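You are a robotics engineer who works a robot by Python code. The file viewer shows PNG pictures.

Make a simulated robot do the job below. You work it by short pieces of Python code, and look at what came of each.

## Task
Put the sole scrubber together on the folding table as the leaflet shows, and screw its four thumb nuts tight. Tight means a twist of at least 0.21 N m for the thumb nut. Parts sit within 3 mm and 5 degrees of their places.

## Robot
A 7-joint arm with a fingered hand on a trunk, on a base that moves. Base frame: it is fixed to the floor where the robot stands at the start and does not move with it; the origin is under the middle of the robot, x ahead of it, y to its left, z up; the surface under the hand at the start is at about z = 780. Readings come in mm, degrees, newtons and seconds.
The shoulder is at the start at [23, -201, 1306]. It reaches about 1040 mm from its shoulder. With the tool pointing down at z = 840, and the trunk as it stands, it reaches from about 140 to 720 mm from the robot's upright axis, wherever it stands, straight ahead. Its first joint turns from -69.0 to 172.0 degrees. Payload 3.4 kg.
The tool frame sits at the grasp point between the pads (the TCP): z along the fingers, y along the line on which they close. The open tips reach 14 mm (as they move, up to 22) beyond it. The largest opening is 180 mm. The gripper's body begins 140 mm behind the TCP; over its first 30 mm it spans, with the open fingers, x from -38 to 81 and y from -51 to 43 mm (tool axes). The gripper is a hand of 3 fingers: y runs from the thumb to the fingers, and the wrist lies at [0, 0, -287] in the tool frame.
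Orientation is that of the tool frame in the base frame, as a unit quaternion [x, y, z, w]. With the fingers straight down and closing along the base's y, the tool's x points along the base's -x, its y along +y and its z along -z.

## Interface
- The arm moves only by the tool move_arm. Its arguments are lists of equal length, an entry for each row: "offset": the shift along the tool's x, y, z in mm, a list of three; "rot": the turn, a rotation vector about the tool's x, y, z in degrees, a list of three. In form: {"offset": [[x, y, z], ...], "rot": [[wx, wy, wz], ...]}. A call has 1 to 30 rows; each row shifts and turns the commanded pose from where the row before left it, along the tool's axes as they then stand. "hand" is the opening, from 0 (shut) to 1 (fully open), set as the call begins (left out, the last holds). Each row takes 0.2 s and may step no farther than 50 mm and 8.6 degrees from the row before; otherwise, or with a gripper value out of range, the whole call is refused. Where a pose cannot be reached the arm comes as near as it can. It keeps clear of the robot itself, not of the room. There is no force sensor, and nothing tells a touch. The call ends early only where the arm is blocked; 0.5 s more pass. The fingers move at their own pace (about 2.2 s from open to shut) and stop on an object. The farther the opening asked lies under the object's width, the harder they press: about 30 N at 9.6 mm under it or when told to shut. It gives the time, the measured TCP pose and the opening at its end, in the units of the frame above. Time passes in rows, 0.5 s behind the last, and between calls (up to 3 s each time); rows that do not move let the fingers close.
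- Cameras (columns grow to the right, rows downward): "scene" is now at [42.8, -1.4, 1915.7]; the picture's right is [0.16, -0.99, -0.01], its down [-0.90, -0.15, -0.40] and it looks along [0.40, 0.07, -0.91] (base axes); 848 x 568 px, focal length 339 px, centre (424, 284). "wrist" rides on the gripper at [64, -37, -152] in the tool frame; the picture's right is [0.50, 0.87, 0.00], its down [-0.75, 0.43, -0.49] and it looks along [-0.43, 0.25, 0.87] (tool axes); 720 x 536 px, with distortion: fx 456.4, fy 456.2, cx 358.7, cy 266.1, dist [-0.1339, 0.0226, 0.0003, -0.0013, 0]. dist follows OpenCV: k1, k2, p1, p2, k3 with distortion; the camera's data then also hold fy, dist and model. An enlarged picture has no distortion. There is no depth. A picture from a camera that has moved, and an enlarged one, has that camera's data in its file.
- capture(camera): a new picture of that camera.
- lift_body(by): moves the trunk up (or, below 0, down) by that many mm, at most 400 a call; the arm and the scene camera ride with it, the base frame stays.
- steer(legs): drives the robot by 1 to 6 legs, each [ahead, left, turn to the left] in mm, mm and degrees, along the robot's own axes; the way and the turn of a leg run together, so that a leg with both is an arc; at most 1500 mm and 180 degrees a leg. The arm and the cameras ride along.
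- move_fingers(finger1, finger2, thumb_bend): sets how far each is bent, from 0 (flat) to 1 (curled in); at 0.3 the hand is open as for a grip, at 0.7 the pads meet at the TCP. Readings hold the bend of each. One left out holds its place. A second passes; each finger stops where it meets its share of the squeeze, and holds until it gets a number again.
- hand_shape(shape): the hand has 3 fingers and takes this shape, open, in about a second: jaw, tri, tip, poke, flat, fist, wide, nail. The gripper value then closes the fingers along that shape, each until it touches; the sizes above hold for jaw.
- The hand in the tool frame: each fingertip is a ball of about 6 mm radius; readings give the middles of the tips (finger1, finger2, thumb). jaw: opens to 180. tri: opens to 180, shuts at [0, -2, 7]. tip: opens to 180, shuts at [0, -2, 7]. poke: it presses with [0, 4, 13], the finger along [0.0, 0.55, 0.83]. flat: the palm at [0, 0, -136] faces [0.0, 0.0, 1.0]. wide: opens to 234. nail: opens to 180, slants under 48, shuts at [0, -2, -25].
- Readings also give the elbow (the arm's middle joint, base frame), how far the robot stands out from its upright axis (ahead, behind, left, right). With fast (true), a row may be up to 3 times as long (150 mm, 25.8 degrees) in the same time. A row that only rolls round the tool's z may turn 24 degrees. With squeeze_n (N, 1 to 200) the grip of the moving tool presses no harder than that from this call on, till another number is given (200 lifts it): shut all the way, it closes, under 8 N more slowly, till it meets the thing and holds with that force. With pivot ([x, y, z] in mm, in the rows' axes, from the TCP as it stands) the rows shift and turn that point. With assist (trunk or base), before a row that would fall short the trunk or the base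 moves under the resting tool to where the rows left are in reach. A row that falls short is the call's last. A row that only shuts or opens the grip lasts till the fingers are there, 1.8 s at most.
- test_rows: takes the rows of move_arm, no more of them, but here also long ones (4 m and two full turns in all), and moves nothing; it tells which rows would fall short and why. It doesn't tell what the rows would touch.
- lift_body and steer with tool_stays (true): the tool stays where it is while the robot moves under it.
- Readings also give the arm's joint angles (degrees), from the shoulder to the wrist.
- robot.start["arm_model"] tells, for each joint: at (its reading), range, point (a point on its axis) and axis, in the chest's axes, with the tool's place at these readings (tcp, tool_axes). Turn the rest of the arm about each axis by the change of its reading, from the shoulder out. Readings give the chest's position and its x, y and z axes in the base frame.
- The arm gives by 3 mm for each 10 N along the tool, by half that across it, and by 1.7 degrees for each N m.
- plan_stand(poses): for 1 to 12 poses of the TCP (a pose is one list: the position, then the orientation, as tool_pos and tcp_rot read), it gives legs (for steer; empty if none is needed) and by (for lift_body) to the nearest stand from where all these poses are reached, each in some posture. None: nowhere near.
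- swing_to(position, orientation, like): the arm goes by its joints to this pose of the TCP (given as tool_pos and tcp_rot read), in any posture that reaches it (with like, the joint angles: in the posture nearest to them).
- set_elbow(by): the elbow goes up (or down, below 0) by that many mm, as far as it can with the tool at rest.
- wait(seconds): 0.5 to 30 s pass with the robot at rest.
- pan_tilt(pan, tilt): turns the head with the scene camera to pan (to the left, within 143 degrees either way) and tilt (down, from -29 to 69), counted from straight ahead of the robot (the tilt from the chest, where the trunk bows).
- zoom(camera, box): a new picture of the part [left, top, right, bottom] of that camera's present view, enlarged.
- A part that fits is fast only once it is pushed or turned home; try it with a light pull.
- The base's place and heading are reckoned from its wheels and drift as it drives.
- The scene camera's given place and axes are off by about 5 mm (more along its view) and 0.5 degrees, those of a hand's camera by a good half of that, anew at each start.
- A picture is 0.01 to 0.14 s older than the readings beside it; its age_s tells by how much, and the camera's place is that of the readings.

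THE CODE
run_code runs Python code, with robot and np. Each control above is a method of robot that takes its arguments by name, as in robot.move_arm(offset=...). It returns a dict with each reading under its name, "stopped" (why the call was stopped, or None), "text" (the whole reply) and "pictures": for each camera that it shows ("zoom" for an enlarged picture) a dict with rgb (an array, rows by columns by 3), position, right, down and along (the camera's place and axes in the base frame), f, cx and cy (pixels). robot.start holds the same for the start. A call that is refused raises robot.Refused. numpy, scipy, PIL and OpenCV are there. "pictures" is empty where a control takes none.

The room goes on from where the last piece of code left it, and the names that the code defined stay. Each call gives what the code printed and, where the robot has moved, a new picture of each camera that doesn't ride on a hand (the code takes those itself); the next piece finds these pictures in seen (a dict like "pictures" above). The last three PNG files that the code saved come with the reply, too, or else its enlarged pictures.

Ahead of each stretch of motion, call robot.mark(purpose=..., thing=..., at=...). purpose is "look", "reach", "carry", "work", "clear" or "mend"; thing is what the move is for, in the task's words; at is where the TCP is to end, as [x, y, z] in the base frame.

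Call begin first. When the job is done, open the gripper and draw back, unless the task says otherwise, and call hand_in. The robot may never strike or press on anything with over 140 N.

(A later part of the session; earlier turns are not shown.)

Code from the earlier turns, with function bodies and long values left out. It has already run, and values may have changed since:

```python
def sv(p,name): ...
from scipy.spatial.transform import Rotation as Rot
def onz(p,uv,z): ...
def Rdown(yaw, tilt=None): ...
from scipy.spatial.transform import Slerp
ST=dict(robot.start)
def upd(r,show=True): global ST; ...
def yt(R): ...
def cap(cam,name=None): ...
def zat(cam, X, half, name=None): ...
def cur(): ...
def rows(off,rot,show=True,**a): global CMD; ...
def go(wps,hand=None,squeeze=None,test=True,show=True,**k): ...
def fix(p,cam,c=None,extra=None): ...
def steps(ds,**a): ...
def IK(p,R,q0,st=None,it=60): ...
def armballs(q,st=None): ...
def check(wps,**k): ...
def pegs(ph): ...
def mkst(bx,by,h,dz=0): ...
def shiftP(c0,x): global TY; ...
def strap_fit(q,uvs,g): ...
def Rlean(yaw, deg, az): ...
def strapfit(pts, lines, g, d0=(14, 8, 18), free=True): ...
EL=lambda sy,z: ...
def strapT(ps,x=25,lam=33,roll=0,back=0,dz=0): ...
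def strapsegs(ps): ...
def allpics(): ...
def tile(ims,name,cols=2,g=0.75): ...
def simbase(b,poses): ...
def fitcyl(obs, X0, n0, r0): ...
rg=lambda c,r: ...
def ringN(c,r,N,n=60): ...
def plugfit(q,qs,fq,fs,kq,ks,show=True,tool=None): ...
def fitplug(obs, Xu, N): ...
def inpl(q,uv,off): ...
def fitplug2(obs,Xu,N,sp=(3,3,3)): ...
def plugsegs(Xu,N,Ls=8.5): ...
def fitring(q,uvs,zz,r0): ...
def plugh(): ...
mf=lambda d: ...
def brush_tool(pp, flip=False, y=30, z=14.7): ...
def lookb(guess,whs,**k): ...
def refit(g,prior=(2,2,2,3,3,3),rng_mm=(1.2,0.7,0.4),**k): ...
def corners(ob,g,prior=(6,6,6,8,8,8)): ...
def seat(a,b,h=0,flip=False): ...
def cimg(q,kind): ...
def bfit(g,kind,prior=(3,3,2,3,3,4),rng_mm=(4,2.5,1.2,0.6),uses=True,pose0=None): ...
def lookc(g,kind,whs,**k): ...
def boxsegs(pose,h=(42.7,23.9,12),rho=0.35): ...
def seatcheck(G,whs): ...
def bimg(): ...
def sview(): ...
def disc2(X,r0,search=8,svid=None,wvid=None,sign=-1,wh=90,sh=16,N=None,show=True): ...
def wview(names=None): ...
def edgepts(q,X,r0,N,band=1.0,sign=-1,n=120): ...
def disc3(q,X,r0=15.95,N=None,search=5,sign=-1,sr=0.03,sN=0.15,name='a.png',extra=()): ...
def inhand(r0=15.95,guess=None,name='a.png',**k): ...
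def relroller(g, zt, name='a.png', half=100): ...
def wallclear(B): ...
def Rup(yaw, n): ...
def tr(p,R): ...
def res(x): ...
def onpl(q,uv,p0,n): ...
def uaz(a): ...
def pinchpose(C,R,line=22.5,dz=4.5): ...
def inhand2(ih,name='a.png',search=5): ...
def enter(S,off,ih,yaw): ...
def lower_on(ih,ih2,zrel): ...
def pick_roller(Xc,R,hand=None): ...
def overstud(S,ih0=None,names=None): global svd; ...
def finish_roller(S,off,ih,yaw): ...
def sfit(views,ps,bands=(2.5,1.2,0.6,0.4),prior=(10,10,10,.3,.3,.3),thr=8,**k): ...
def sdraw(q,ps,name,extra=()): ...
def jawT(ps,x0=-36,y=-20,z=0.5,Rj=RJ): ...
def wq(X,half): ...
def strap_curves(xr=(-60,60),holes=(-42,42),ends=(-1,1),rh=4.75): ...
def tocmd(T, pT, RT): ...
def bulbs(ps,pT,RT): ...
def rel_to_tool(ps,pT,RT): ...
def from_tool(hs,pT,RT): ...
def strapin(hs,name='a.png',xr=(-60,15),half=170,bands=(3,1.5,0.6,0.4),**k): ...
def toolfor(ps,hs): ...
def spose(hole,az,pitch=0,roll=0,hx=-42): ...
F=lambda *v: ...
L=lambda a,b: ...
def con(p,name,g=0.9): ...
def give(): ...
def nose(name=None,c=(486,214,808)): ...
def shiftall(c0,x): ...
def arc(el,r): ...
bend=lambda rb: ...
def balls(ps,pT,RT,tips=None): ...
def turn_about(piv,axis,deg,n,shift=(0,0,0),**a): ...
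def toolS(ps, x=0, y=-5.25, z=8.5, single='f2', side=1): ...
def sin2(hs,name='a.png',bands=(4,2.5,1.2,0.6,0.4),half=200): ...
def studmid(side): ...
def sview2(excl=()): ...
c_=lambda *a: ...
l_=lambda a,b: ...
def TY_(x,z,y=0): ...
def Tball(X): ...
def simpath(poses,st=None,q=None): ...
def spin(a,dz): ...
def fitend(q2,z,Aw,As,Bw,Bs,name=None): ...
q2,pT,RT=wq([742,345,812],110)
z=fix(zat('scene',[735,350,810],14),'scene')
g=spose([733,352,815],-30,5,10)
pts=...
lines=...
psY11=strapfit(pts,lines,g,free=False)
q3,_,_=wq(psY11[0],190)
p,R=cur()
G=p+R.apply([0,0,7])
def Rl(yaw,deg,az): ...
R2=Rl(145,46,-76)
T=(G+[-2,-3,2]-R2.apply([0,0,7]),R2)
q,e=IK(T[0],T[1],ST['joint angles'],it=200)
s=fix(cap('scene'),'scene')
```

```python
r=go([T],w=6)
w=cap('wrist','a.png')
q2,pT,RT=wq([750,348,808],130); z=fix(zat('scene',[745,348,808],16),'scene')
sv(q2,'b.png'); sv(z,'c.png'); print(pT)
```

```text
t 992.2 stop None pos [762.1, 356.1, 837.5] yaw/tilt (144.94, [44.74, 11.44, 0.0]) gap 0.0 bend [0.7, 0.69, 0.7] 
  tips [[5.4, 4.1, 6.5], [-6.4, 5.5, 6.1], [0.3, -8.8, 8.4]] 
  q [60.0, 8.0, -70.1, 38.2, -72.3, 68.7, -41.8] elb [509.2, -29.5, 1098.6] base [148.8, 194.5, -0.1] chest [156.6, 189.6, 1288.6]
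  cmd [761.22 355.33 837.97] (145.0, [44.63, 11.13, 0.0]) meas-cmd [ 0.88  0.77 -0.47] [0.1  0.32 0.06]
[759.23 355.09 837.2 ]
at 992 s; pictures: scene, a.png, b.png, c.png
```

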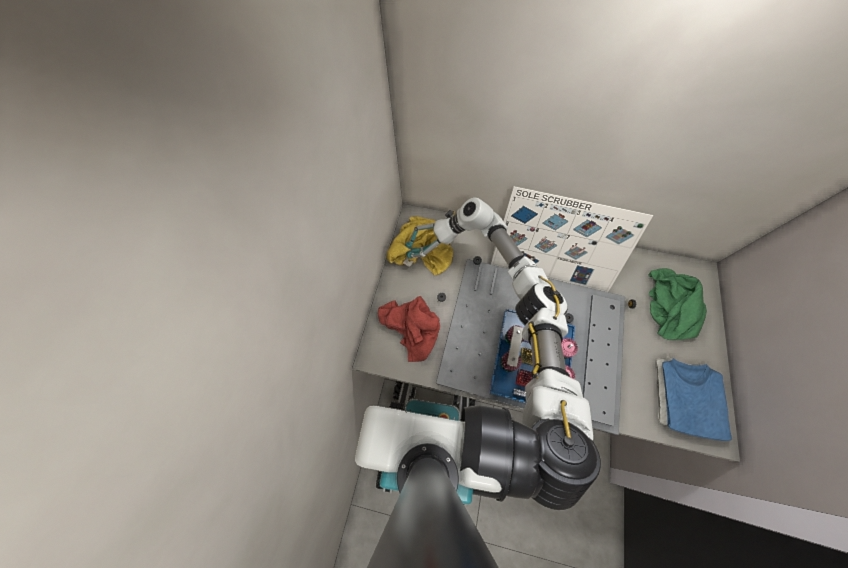

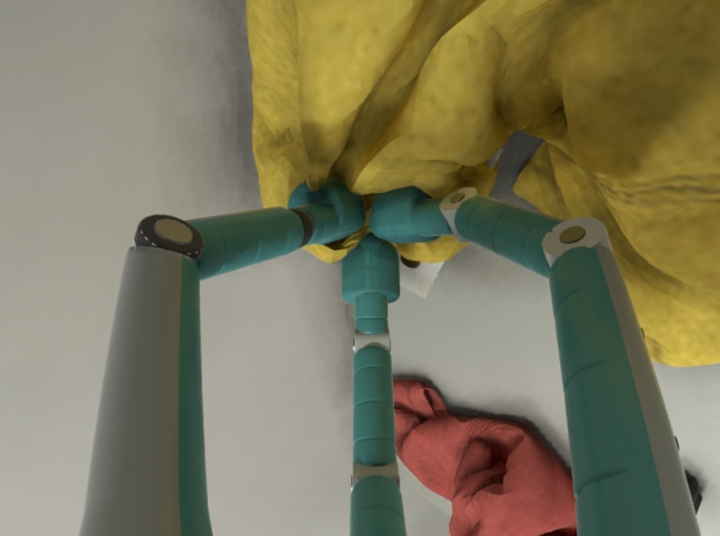

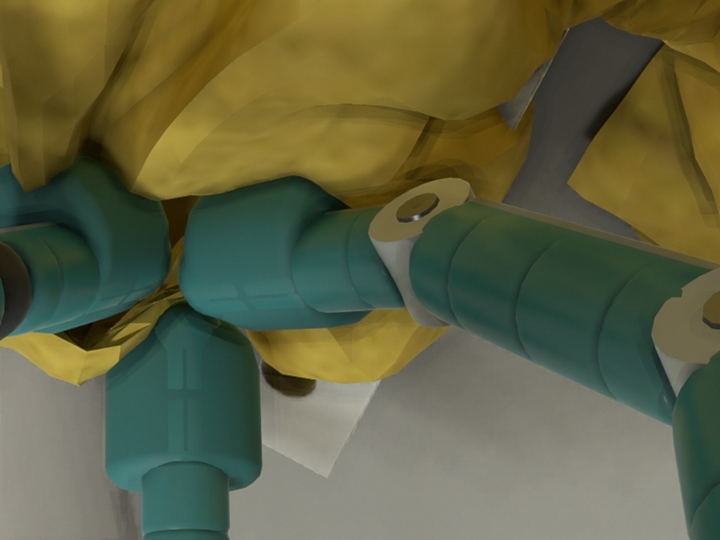

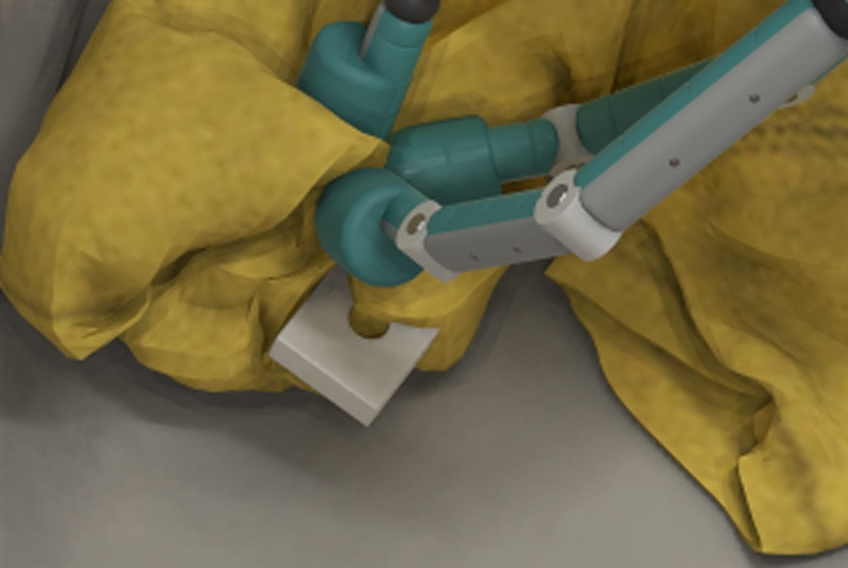

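```python
r=steps([[0,0,-5],[0,0,-7],[0,0,-6],[0,0,-4],[0,0,-2]])
w=cap('wrist','a.png')
q2,pT,RT=wq([750,348,800],130); z=fix(zat('scene',[745,348,800],16),'scene')
sv(q2,'b.png'); sv(z,'c.png'); print(pT,pT+RT.apply(ST['fingertips'][0]))
```

```text
t 993.7 stop None pos [761.9, 355.0, 815.1] yaw/tilt (144.94, [44.92, 11.25, 0.0]) gap 0.0 bend [0.7, 0.69, 0.7] 
  tips [[5.4, 4.1, 6.5], [-8.8, 4.8, 6.0], [0.3, -8.8, 8.4]] 
  q [58.9, 6.2, -70.1, 33.8, -71.8, 68.2, -45.4] elb [508.8, -14.6, 1096.9] base [148.8, 194.5, -0.1] chest [156.3, 189.7, 1288.6]
  cmd [761.22 355.33 813.97] (145.0, [44.63, 11.13, 0.0]) meas-cmd [ 0.68 -0.33  1.13] [ 0.27  0.16 -0.02]
[761.1  354.73 814.48] [761.49 354.84 805.09]
at 994 s; pictures: scene, a.png, b.png, c.png
```

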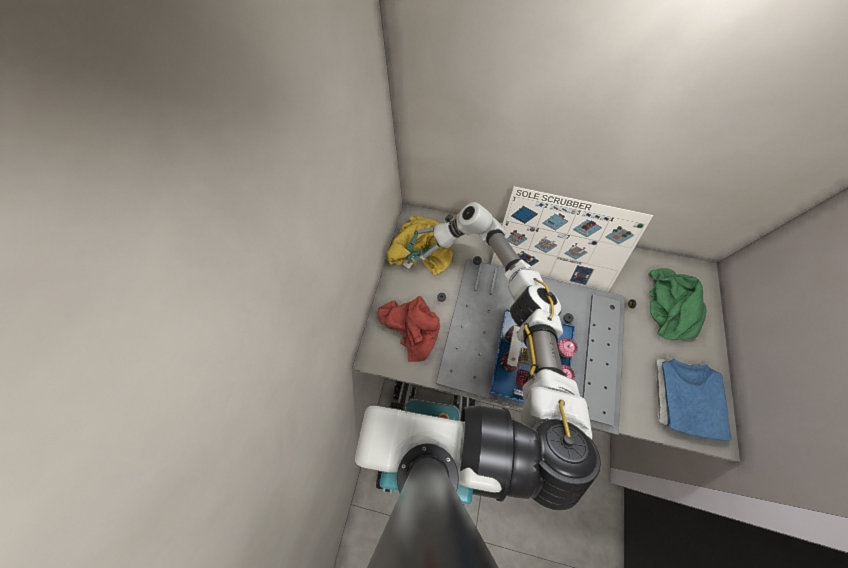

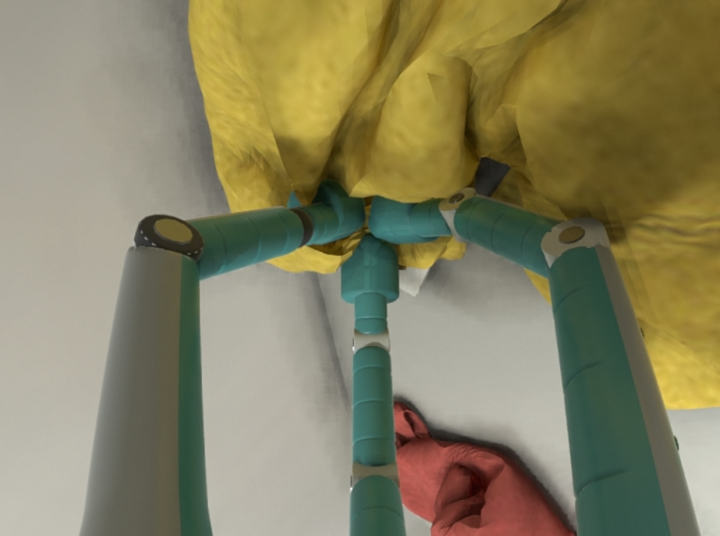

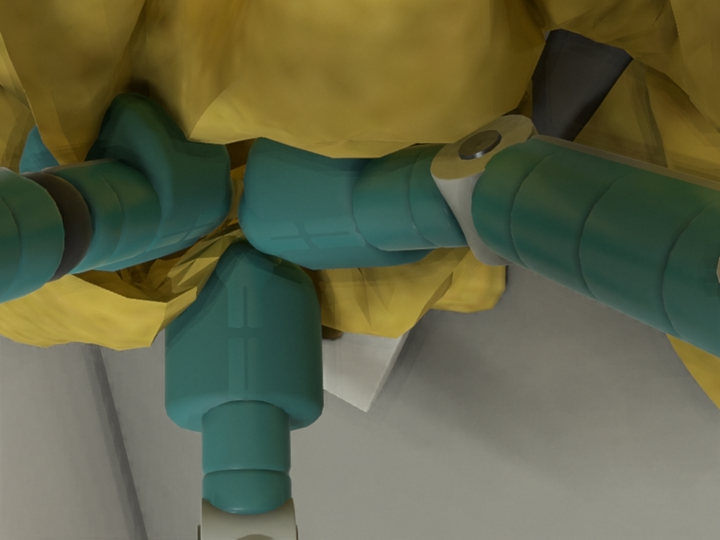

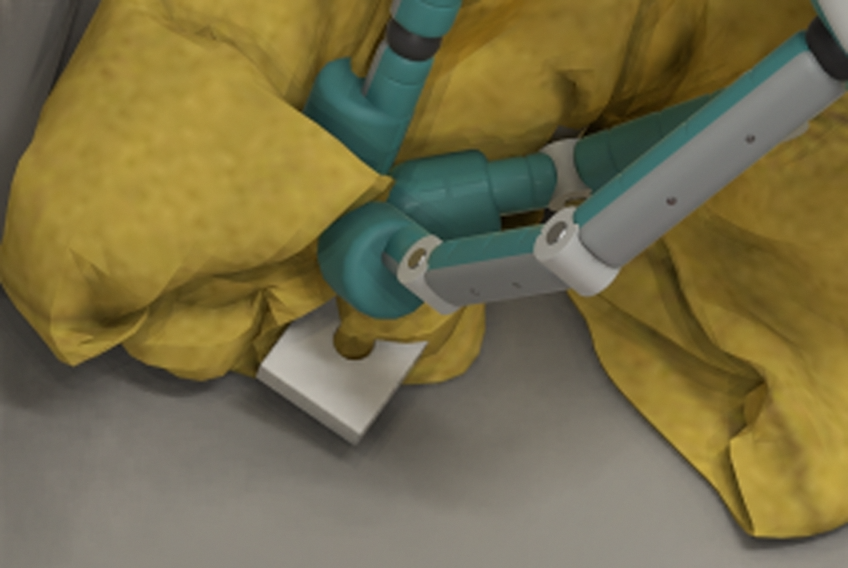

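```python
r=upd(robot.move_fingers(finger1=0.63)); print(give(),np.degrees((Rot.from_quat(ST['tcp_rot'])*CMD[1].inv()).as_rotvec()))
w=cap('wrist','a.png')
q2,pT,RT=wq([750,348,800],130); z=fix(zat('scene',[745,348,800],16),'scene')
sv(q2,'b.png'); sv(z,'c.png'); print(pT,pT+RT.apply(ST['fingertips'][0]))
```

```text
t 994.5 stop None pos [761.3, 354.9, 815.8] yaw/tilt (144.94, [44.92, 11.25, 0.0]) gap 1.6 bend [0.69, 0.69, 0.7] 
  tips [[8.9, 6.9, 4.1], [-6.6, 6.4, 5.8], [0.4, -7.2, 7.0]] 
  q [58.9, 6.2, -70.1, 33.8, -71.8, 68.2, -45.4] elb [508.8, -14.6, 1096.9] base [148.8, 194.5, -0.1] chest [156.1, 190.7, 1288.8]
[ 0.08 -0.43  1.83] [ 0.27  0.16 -0.02]
[759.66 355.43 814.61] [761.4  350.9  803.65]
at 995 s; pictures: scene, a.png, b.png, c.png
```

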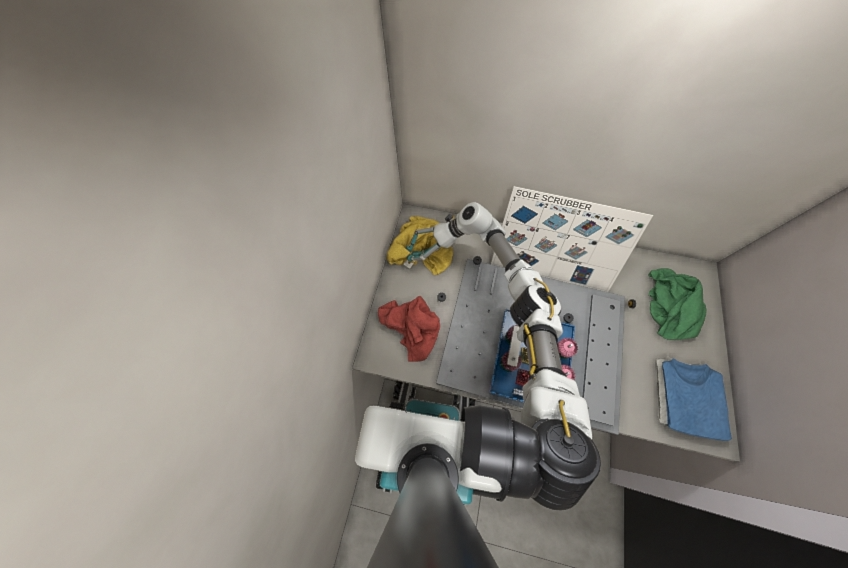

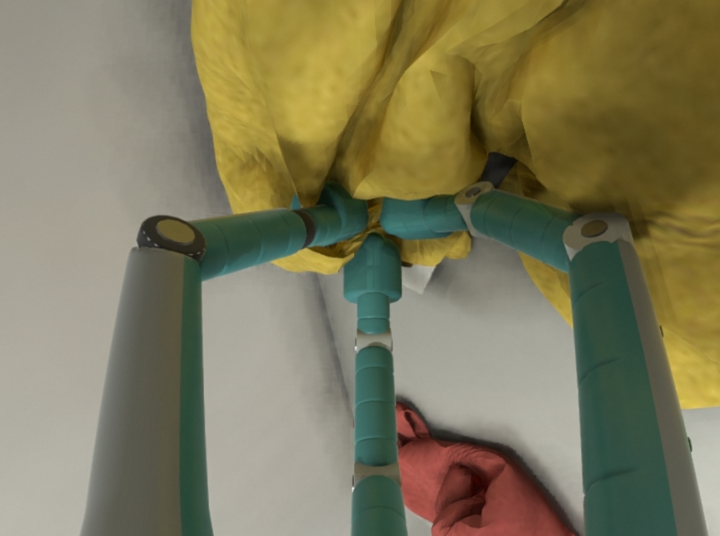

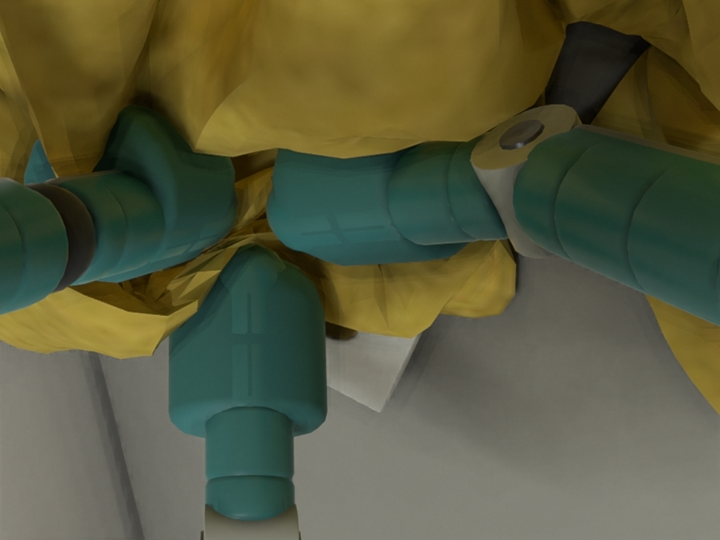

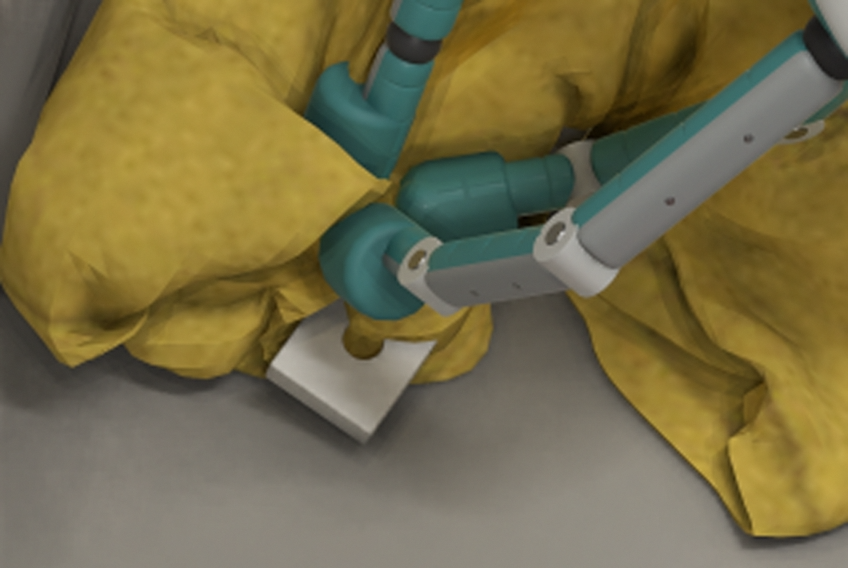

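```python
dl=-CMD[1].apply([.866,.5,0]); print(dl)
r=upd(robot.move_fingers(finger1=0.54)); print(give())
r=steps([dl*3,dl*5,dl*5,dl*5,dl*3])
w=cap('wrist','a.png')
q2,pT,RT=wq([750,348,800],130); z=fix(zat('scene',[745,348,800],16),'scene')
sv(q2,'b.png'); sv(z,'c.png'); print(pT,pT+RT.apply(ST['fingertips'][0]))
```

```text
[-0.35  0.62  0.71]
t 995.4 stop None pos [761.0, 356.3, 814.6] yaw/tilt (144.94, [44.92, 11.25, 0.0]) gap 3.8 bend [0.67, 0.69, 0.7] 
  tips [[12.0, 7.1, 3.8], [-6.6, 6.4, 5.8], [0.4, -7.2, 7.0]] 
  q [59.0, 6.2, -70.1, 33.8, -71.8, 68.2, -45.3] elb [504.8, -17.0, 1093.7] base [148.8, 194.5, -0.1] chest [155.8, 190.7, 1288.8]
[-0.22  0.97  0.63]
t 997.0 stop None pos [752.3, 368.6, 828.6] yaw/tilt (144.71, [44.78, 11.08, 0.0]) gap 18.4 bend [0.6, 0.7, 0.7] 
  tips [[26.0, 15.4, 6.0], [-4.1, 7.2, 5.8], [0.2, -5.7, 6.5]] 
  q [59.2, 7.2, -70.6, 38.6, -72.8, 67.3, -41.1] elb [508.6, -22.6, 1095.6] base [148.8, 194.5, -0.1] chest [156.6, 190.6, 1288.7]
  cmd [753.87 368.25 828.8 ] (145.0, [44.63, 11.13, 0.0]) meas-cmd [-1.57  0.35 -0.2 ] [ 0.09  0.16 -0.24]
[753.03 368.07 829.39] [762.16 353.63 803.75]
at 997 s; pictures: scene, a.png, b.png, c.png
```

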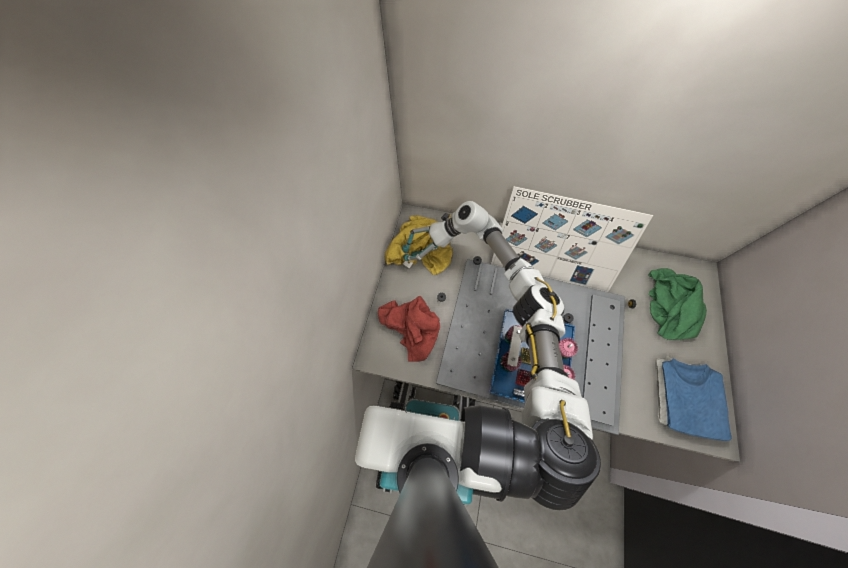

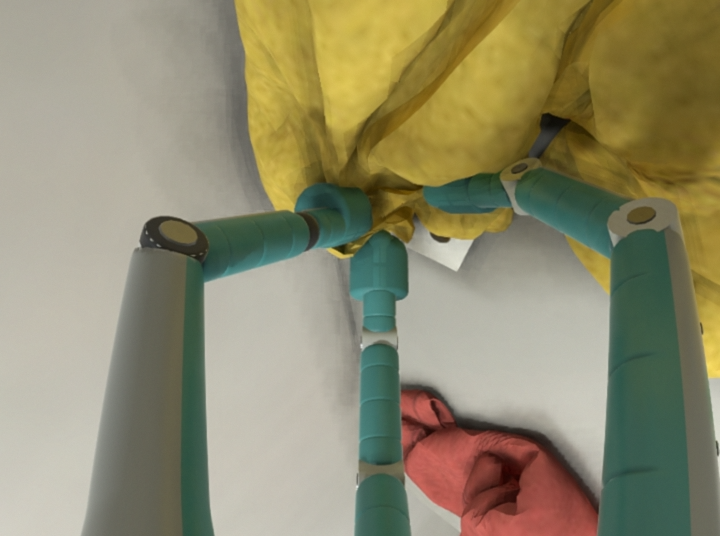

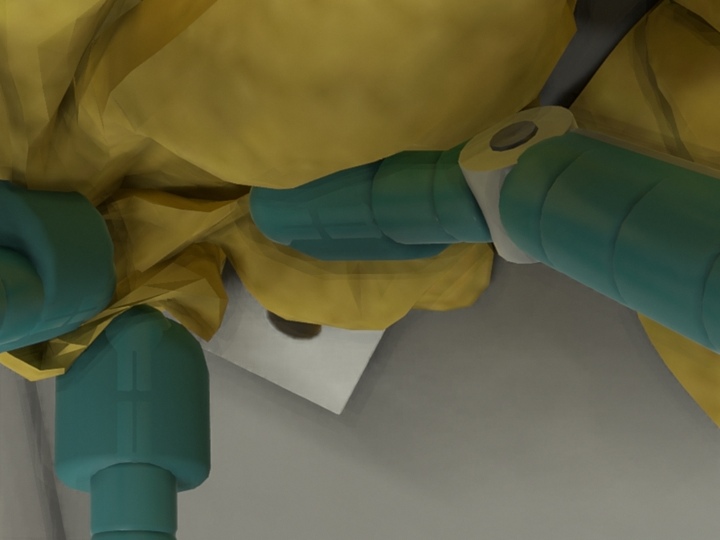

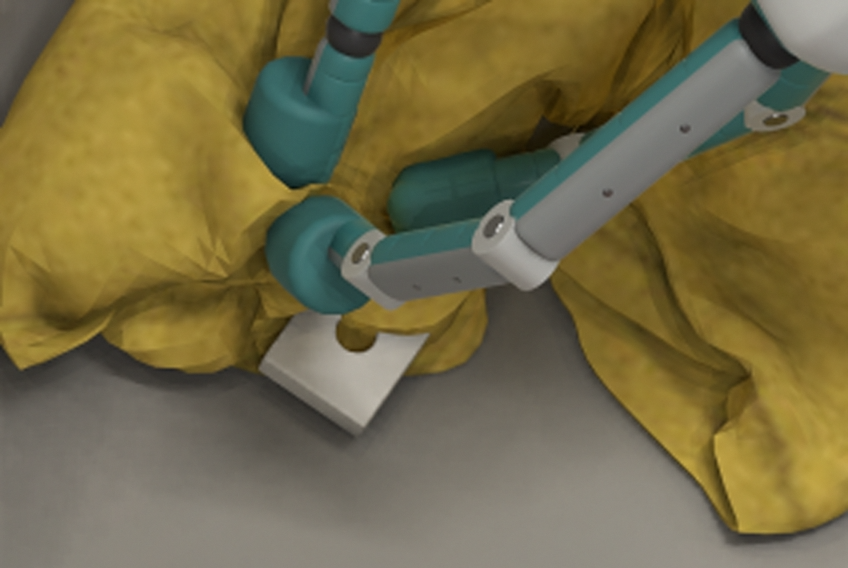

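```python
r=upd(robot.move_fingers(finger1=0.38),False)
r=steps([dl*4,dl*6,dl*7,dl*6,dl*4])
w=cap('wrist','a.png')
q2,pT,RT=wq([745,352,805],130); z=fix(zat('scene',[745,352,805],16),'scene')
sv(q2,'b.png'); sv(z,'c.png'); print(pT,pT+RT.apply(ST['fingertips'][0]))
```

```text
t 1000.0 stop None pos [745.1, 385.0, 846.7] yaw/tilt (144.82, [44.68, 11.16, 0.0]) gap 44.8 bend [0.48, 0.7, 0.7] 
  tips [[49.9, 28.9, 6.6], [-4.1, 7.2, 5.8], [0.2, -5.7, 6.5]] 
  q [60.0, 7.6, -71.2, 43.0, -73.8, 66.3, -36.6] elb [510.5, -24.6, 1099.8] base [148.8, 194.5, -0.1] chest [156.3, 190.5, 1288.8]
  cmd [744.41 384.87 847.86] (145.0, [44.63, 11.13, 0.0]) meas-cmd [ 0.69  0.13 -1.16] [ 0.02  0.16 -0.11]
[744.15 384.7  848.6 ] [763.07 353.8  803.26]
at 1002 s; pictures: scene, a.png, b.png, c.png
```

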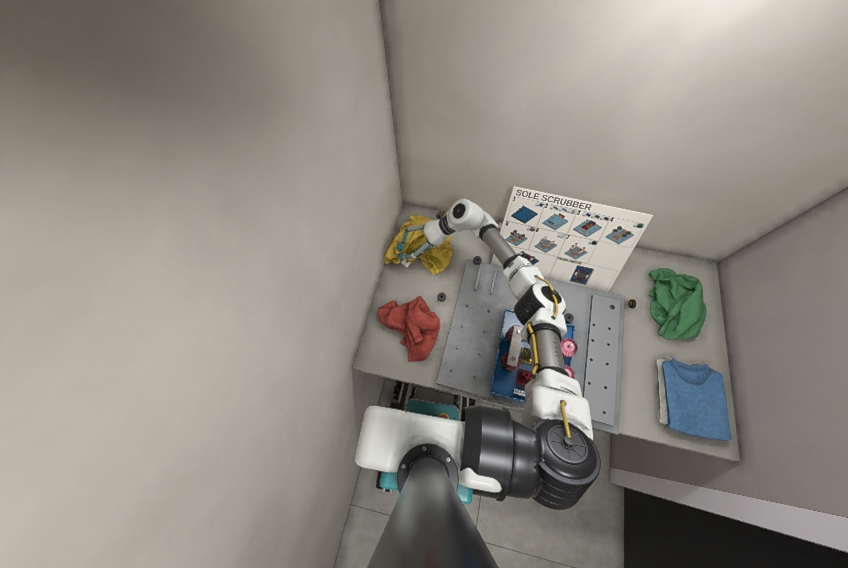

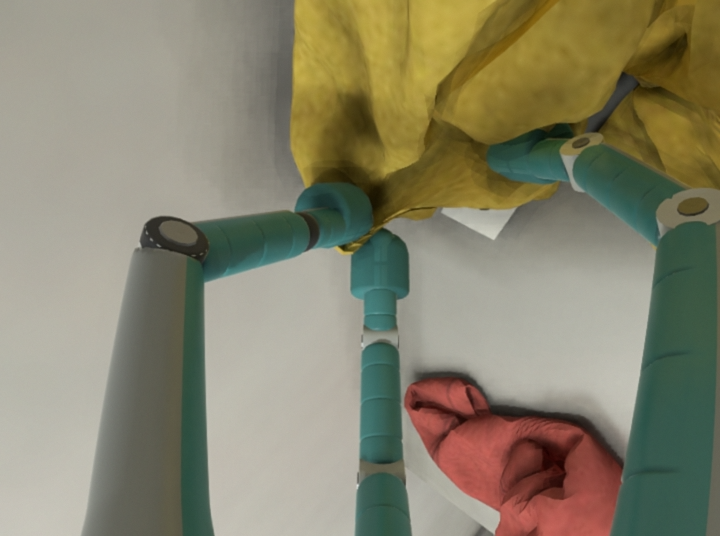

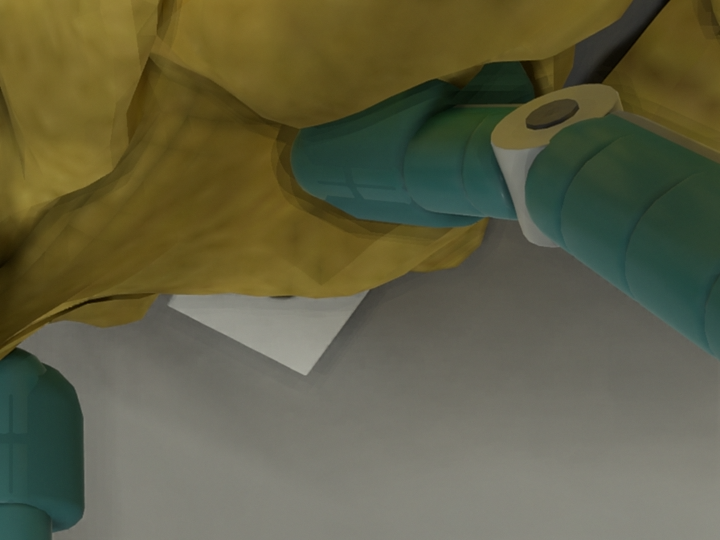

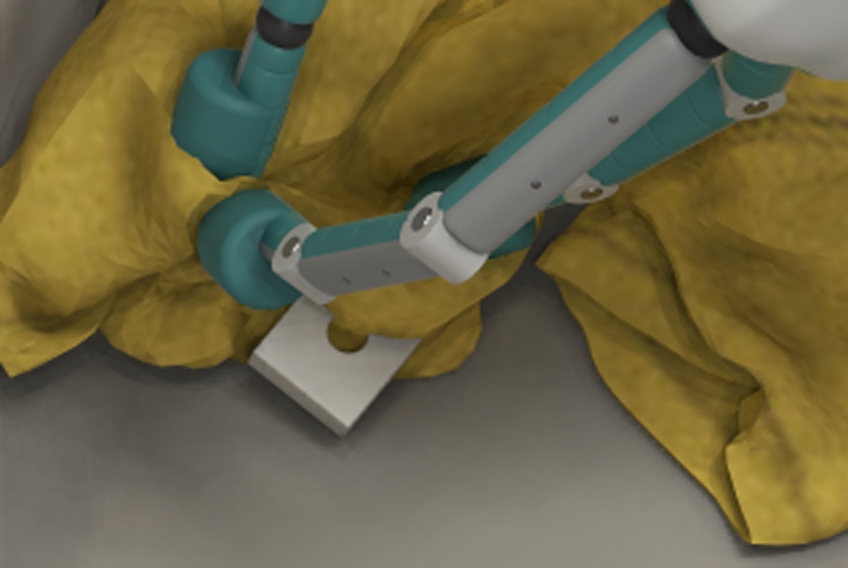

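```python
Hc=onz(z,(347,337),800); print(Hc)
z2=fix(zat('scene',Hc,7),'scene'); con(z2,'a.png',0.6)
q4,pT,RT=wq(Hc,50); con(q4,'b.png',0.6)
```

```text
[731.19 367.66 800.  ]
at 1002 s; pictures: a.png, b.png
```

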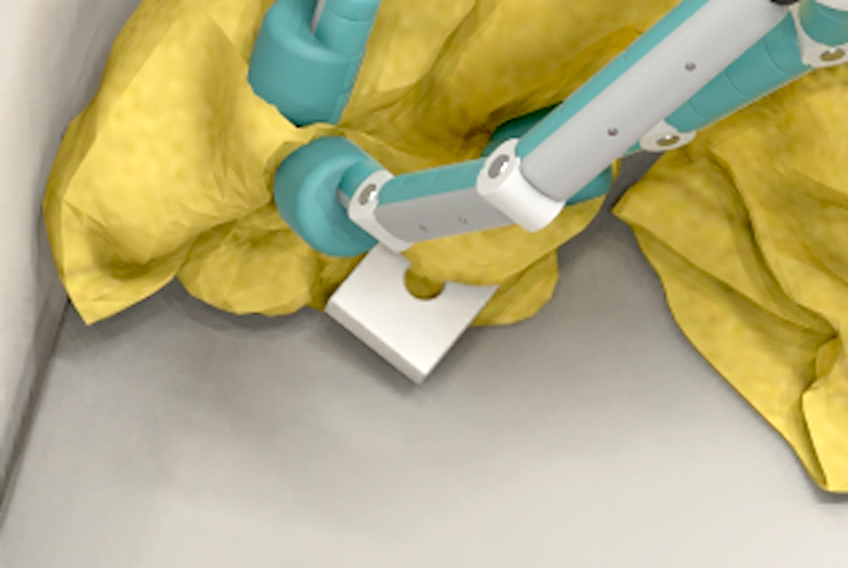

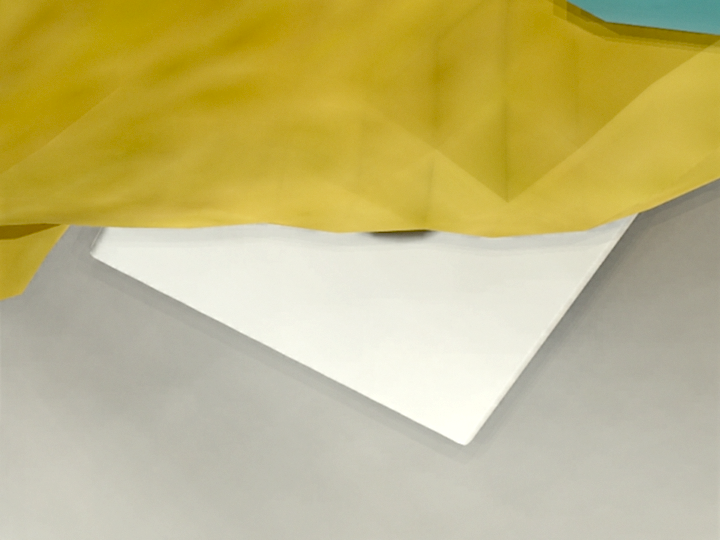

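```python
p,R=cur(); tipf=np.array(ST['fingertips'][0]); Bf=p+R.apply(tipf)
for th_,la,ps_ in ((46,-76,145),(50,-72,165),(54,-70,172),(56,-65,175),(50,-60,175),(58,-72,180),(62,-70,180)):
    R2=Rl(ps_,th_,la); p2=Bf-R2.apply(tipf); d=-R2.apply([.866,.5,0]); q,e=IK(p2,R2,ST['joint angles'],it=200); B=armballs(q)
    fe=B[14][0]; lf=((fe[2]-777)*206-(fe[0]-759)*223)/303.6-55
    print(th_,la,ps_,'az',np.degrees(np.arctan2(d[1],d[0])).round(),'el',np.degrees(np.arcsin(d[2])).round(),p2.round(),q.round(),round(e,1),wallclear(B),fe.round(),round(lf))
```

```text
46 -76 145 az 120.0 el 45.0 [744. 385. 848.] [ 60.   8. -71.  43. -73.  67. -37.] 0.0 {'right': (632, 'elbow'), 'left': (131, 'hand'), 'far': (102, 'cam'), 'table': (133, 'cam')} [ 809.  141. 1000.] 59
50 -72 165 az 146.0 el 43.0 [730. 373. 846.] [ 58.   9. -68.  42. -71.  71. -60.] 0.0 {'right': (627, 'elbow'), 'left': (138, 'cam'), 'far': (108, 'cam'), 'table': (124, 'hand')} [807. 121. 980.] 48
54 -70 172 az 157.0 el 43.0 [727. 366. 846.] [ 57.   8. -66.  37. -68.  74. -71.] 0.2 {'right': (632, 'elbow'), 'left': (143, 'cam'), 'far': (107, 'cam'), 'table': (115, 'hand')} [808. 107. 962.] 34
56 -65 175 az 161.0 el 46.0 [728. 362. 848.] [ 59.   3. -67.  24. -66.  81. -79.] 0.0 {'right': (651, 'upper'), 'left': (139, 'cam'), 'far': (94, 'wrist'), 'table': (112, 'hand')} [823. 105. 956.] 20
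50 -60 175 az 156.0 el 44.0 [728. 367. 847.] [ 63.  -2. -70.  19. -69.  84. -76.] 0.2 {'right': (660, 'upper'), 'left': (118, 'cam'), 'far': (84, 'wrist'), 'table': (125, 'hand')} [837. 129. 984.] 29
58 -72 180 az 168.0 el 39.0 [721. 358. 842.] [ 53.  10. -64.  39. -66.  73. -83.] 0.0 {'right': (618, 'elbow'), 'left': (154, 'cam'), 'far': (117, 'cam'), 'table': (102, 'hand')} [795.  90. 939.] 29
62 -70 180 az 171.0 el 43.0 [723. 355. 845.] [ 54.   7. -62.  31. -63.  78. -88.] 0.0 {'right': (638, 'elbow'), 'left': (160, 'cam'), 'far': (107, 'cam'), 'table': (90, 'wrist')} [801.  82. 924.] 14
at 1002 s; pictures: none, as the robot has not moved
```

```python
wps=[]
for f in (0.5,1):
    R2=Rl(145+24*f,46+5*f,-76+4*f); wps.append((Bf-R2.apply(tipf),R2))
r=go(wps,v=10,w=4,blend=5)
w=cap('wrist','a.png')
q2,pT,RT=wq(Hc+[8,-3,8],110); z=fix(zat('scene',[742,358,805],16),'scene')
con(q2,'b.png',0.8); con(z,'c.png',0.8); print(pT,pT+RT.apply(ST['fingertips'][0]))
```

```text
t 1004.5 stop None pos [727.5, 370.4, 845.7] yaw/tilt (169.08, [48.22, 15.61, 0.0]) gap 46.6 bend [0.47, 0.7, 0.71] 
  tips [[50.5, 29.1, 7.1], [-4.1, 7.2, 5.8], [0.3, -4.0, 7.2]] 
  q [57.1, 9.1, -68.1, 42.6, -71.0, 70.1, -64.0] elb [501.2, -36.5, 1083.1] base [148.8, 194.5, -0.1] chest [156.2, 190.3, 1288.7]
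  cmd [727.16 369.53 845.15] (169.0, [48.5, 15.76, 0.0]) meas-cmd [0.34 0.87 0.55] [-0.26 -0.21  0.03]
[726.46 368.44 844.25] [763.12 352.89 801.1 ]
at 1005 s; pictures: scene, a.png, b.png, c.png
```

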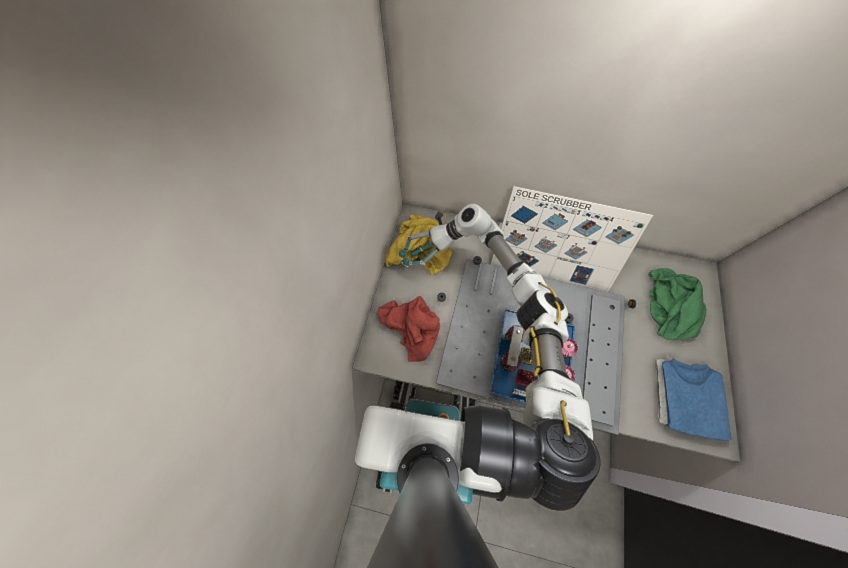

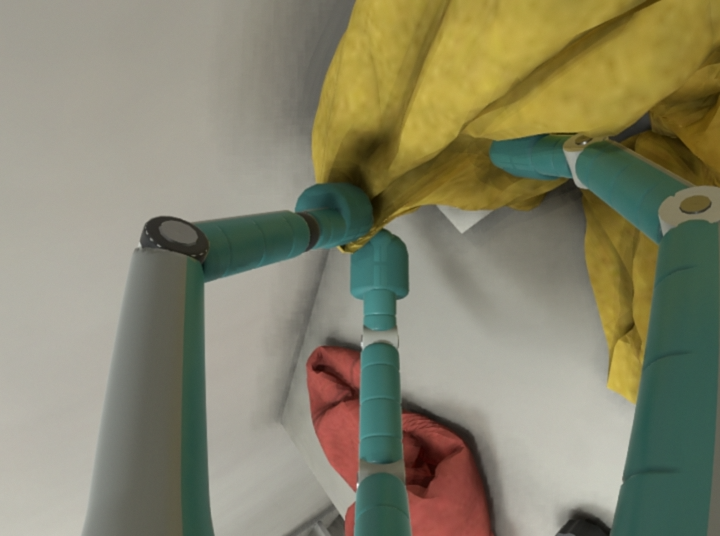

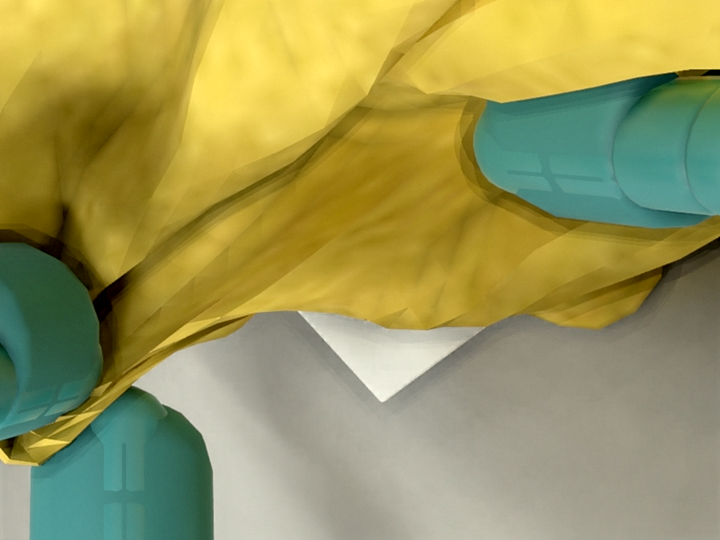

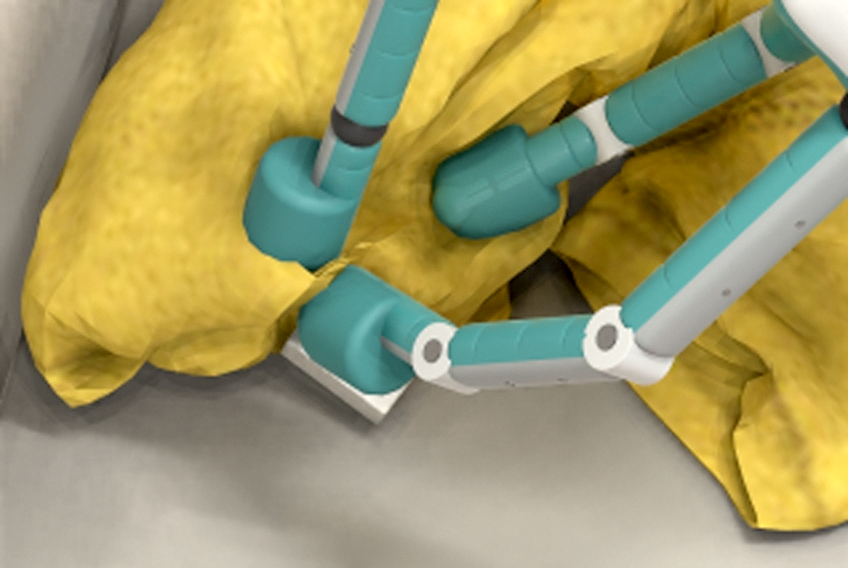

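```python
p,R=cur(); tipf=np.array(ST['fingertips'][0]); Bf=p+R.apply(tipf)
def leafclear(B):
    # distance of the arm's balls to the leaflet (a sheet from (759,777) to (965,1000), y below 64)
    out=1e9
    for c,r_,n in B:
        t=np.clip(((c[0]-759)*206+(c[2]-777)*223)/303.6**2,0,1); Q=np.array([759+206*t,min(c[1],64-19*t),777+223*t]); out=min(out,np.linalg.norm(c-Q)-r_)
    return round(out)
for th_,la,ps_ in ((51,-72,169),(62,-80,150),(62,-80,145),(66,-85,142),(66,-95,135),(70,-95,133),(70,-105,125),(74,-105,122)):
    R2=Rl(ps_,th_,la); p2=Bf-R2.apply(tipf); d=-R2.apply([.866,.5,0]); q=np.array(ST['joint angles'])
    for t in np.linspace(.2,1,5): q,e=IK(p+(p2-p)*t,Slerp([0,1],Rot.concatenate([R,R2]))(t),q,it=100)
    B=armballs(q)
    print(th_,la,ps_,'az',np.degrees(np.arctan2(d[1],d[0])).round(),'el',np.degrees(np.arcsin(d[2])).round(),p2.round(),q.round(),round(e,1),wallclear(B),B[14][0].round(),B[5][0].round(),leafclear(B))
```

```text
51 -72 169 az 152.0 el 42.0 [727. 370. 845.] [ 57.   9. -68.  42. -71.  71. -65.] 0.1 {'right': (622, 'elbow'), 'left': (139, 'cam'), 'far': (111, 'cam'), 'table': (121, 'hand')} [804. 116. 975.] [ 501.  -35. 1084.] 61
62 -80 150 az 138.0 el 56.0 [741. 370. 854.] [ 51.  11. -62.  44. -64.  66. -57.] 0.0 {'right': (606, 'elbow'), 'left': (174, 'hand'), 'far': (106, 'cam'), 'table': (96, 'wrist')} [782.  88. 930.] [ 477.  -50. 1053.] 35
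62 -80 145 az 130.0 el 59.0 [745. 371. 855.] [ 51.  11. -62.  42. -63.  66. -53.] 0.0 {'right': (611, 'elbow'), 'left': (172, 'hand'), 'far': (102, 'cam'), 'table': (98, 'wrist')} [786.  90. 932.] [ 480.  -45. 1056.] 34
66 -85 142 az 132.0 el 61.0 [745. 369. 856.] [ 47.  13. -59.  48. -62.  61. -54.] 0.0 {'right': (591, 'elbow'), 'left': (183, 'hand'), 'far': (113, 'cam'), 'table': (78, 'wrist')} [762.  80. 912.] [ 460.  -63. 1036.] 34
66 -95 135 az 127.0 el 59.0 [745. 372. 855.] [ 42.  18. -59.  61. -66.  48. -47.] 0.0 {'right': (557, 'elbow'), 'left': (181, 'hand'), 'far': (138, 'cam'), 'table': (77, 'wrist')} [723.  83. 911.] [ 433.  -94. 1017.] 62
70 -95 133 az 129.0 el 63.0 [747. 368. 856.] [ 40.  17. -56.  58. -62.  50. -51.] 0.0 {'right': (562, 'elbow'), 'left': (189, 'hand'), 'far': (137, 'cam'), 'table': (58, 'wrist')} [718.  77. 892.] [ 424.  -89. 1007.] 52
70 -105 125 az 122.0 el 62.0 [748. 371. 856.] [ 35.  20. -56.  69. -67.  36. -44.] 0.0 {'right': (540, 'elbow'), 'left': (183, 'hand'), 'far': (165, 'cam'), 'table': (58, 'wrist')} [679.  86. 892.] [ 399. -109.  993.] 81
74 -105 122 az 123.0 el 67.0 [749. 367. 857.] [ 32.  19. -53.  67. -62.  38. -49.] 0.0 {'right': (547, 'elbow'), 'left': (191, 'hand'), 'far': (164, 'cam'), 'table': (39, 'wrist')} [671.  83. 873.] [ 386. -101.  981.] 73
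at 1005 s; pictures: none, as the robot has not moved
```

```python
wps=[]
for f in (0.5,1):
    R2=Rl(169-25*f,51+15*f,-72-13*f); wps.append((Bf-R2.apply(tipf)+[0,0,-1*f],R2))
r=go(wps,v=8,w=3,blend=5,squeeze=40)
w=cap('wrist','a.png')
q2,pT,RT=wq(Hc+[8,-3,8],110); z=fix(zat('scene',[742,358,805],16),'scene')
con(q2,'b.png',0.8); con(z,'c.png',0.8); print(pT,pT+RT.apply(ST['fingertips'][0]))
```

```text
t 1007.3 stop None pos [743.7, 368.9, 855.3] yaw/tilt (144.29, [65.14, 5.6, 0.0]) gap 47.7 bend [0.46, 0.7, 0.71] 
  tips [[53.1, 28.3, 8.5], [-3.3, 7.7, 6.3], [0.3, -4.0, 7.2]] 
  q [47.0, 13.2, -59.7, 48.8, -62.9, 60.5, -54.6] elb [457.8, -68.3, 1034.6] base [148.7, 194.5, -0.1] chest [155.3, 190.2, 1287.9]
  cmd [743.42 368.39 854.09] (144.0, [65.75, 5.75, 0.0]) meas-cmd [0.28 0.51 1.21] [-0.58 -0.4   0.07]
[743.19 368.63 856.03] [766.26 355.02 801.48]
at 1007 s; pictures: scene, a.png, b.png, c.png
```

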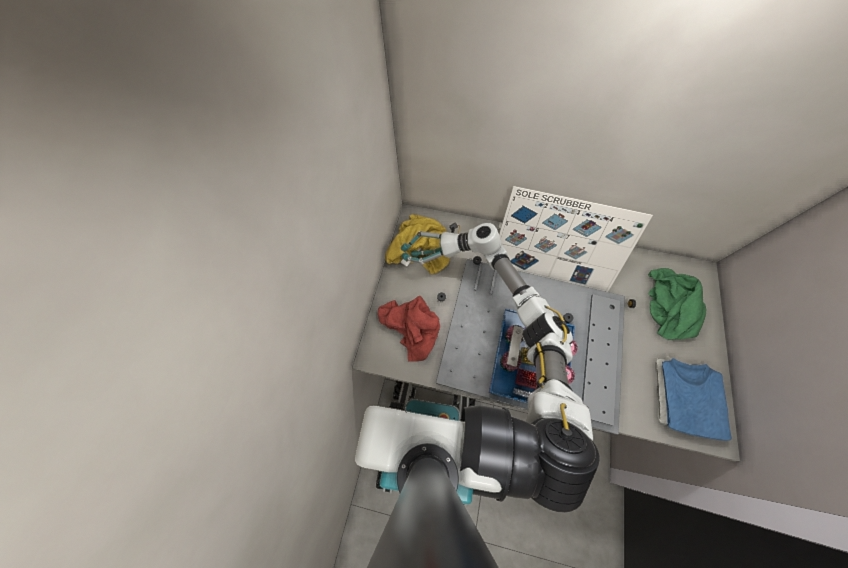

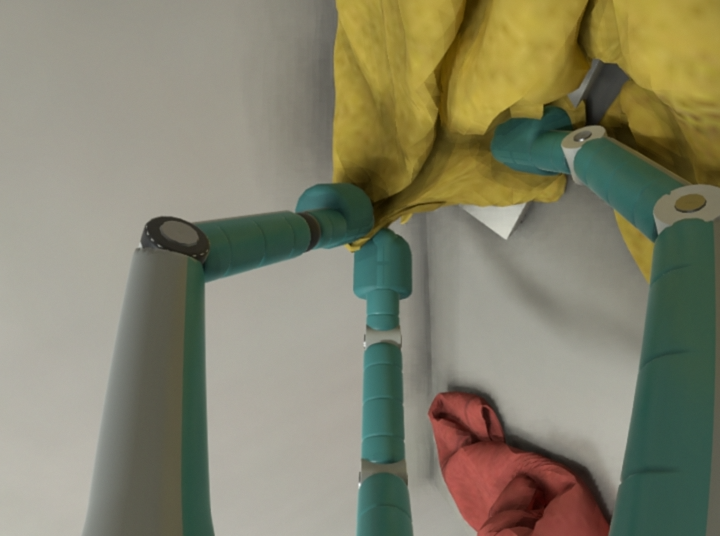

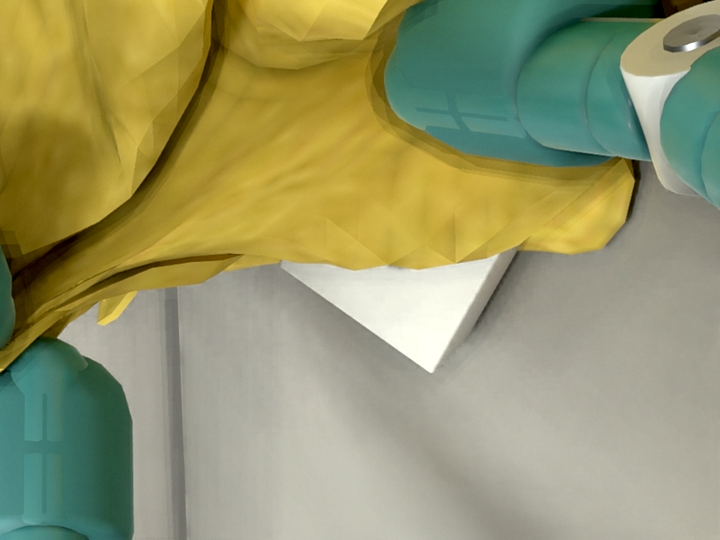

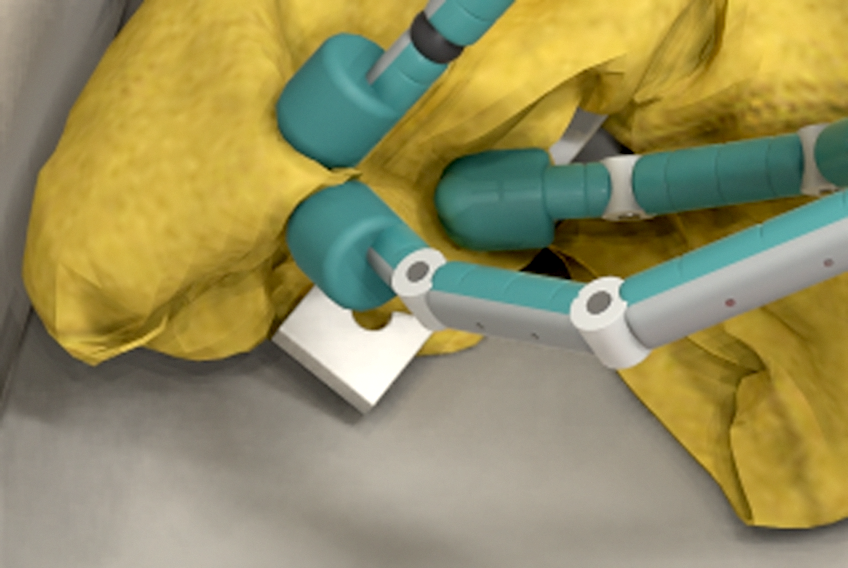

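```python
dl=-CMD[1].apply([.866,.5,0]); print(dl)
r=upd(robot.move_fingers(finger1=0.3,finger2=0.72,thumb_bend=0.72)); print(give())
r=steps([dl*3,dl*4,dl*4,dl*4])
w=cap('wrist','a.png')
q2,pT,RT=wq(Hc+[8,-3,8],110); z=fix(zat('scene',[742,358,805],16),'scene')
con(q2,'b.png',0.8); con(z,'c.png',0.8); print(pT,pT+RT.apply(ST['fingertips'][0]))
```

```text
[-0.36  0.35  0.86]
t 1008.2 stop None pos [744.0, 368.7, 855.2] yaw/tilt (144.12, [65.31, 5.58, 0.0]) gap 46.7 bend [0.46, 0.7, 0.71] 
  tips [[52.6, 26.8, 9.2], [-3.3, 7.7, 6.3], [0.3, -4.0, 7.2]] 
  q [47.0, 13.2, -59.7, 48.8, -62.9, 60.5, -54.5] elb [458.0, -66.4, 1035.0] base [148.8, 194.5, -0.1] chest [155.5, 190.2, 1288.0]
[0.58 0.31 1.11]
t 1009.8 stop None pos [738.3, 372.4, 867.4] yaw/tilt (144.12, [65.31, 5.58, 0.0]) gap 59.0 bend [0.41, 0.7, 0.71] 
  tips [[62.9, 32.6, 10.3], [-2.1, 8.2, 6.6], [0.3, -4.0, 7.2]] 
  q [47.0, 14.2, -60.0, 52.3, -63.6, 59.4, -51.7] elb [459.3, -71.5, 1035.2] base [148.8, 194.5, -0.1] chest [155.6, 190.3, 1287.9]
  cmd [738.06 373.71 867.05] (144.0, [65.75, 5.75, 0.0]) meas-cmd [ 0.24 -1.31  0.35] [-0.43 -0.25 -0.02]
[738.01 374.05 867.47] [765.7  358.44 803.32]
at 1010 s; pictures: scene, a.png, b.png, c.png
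```

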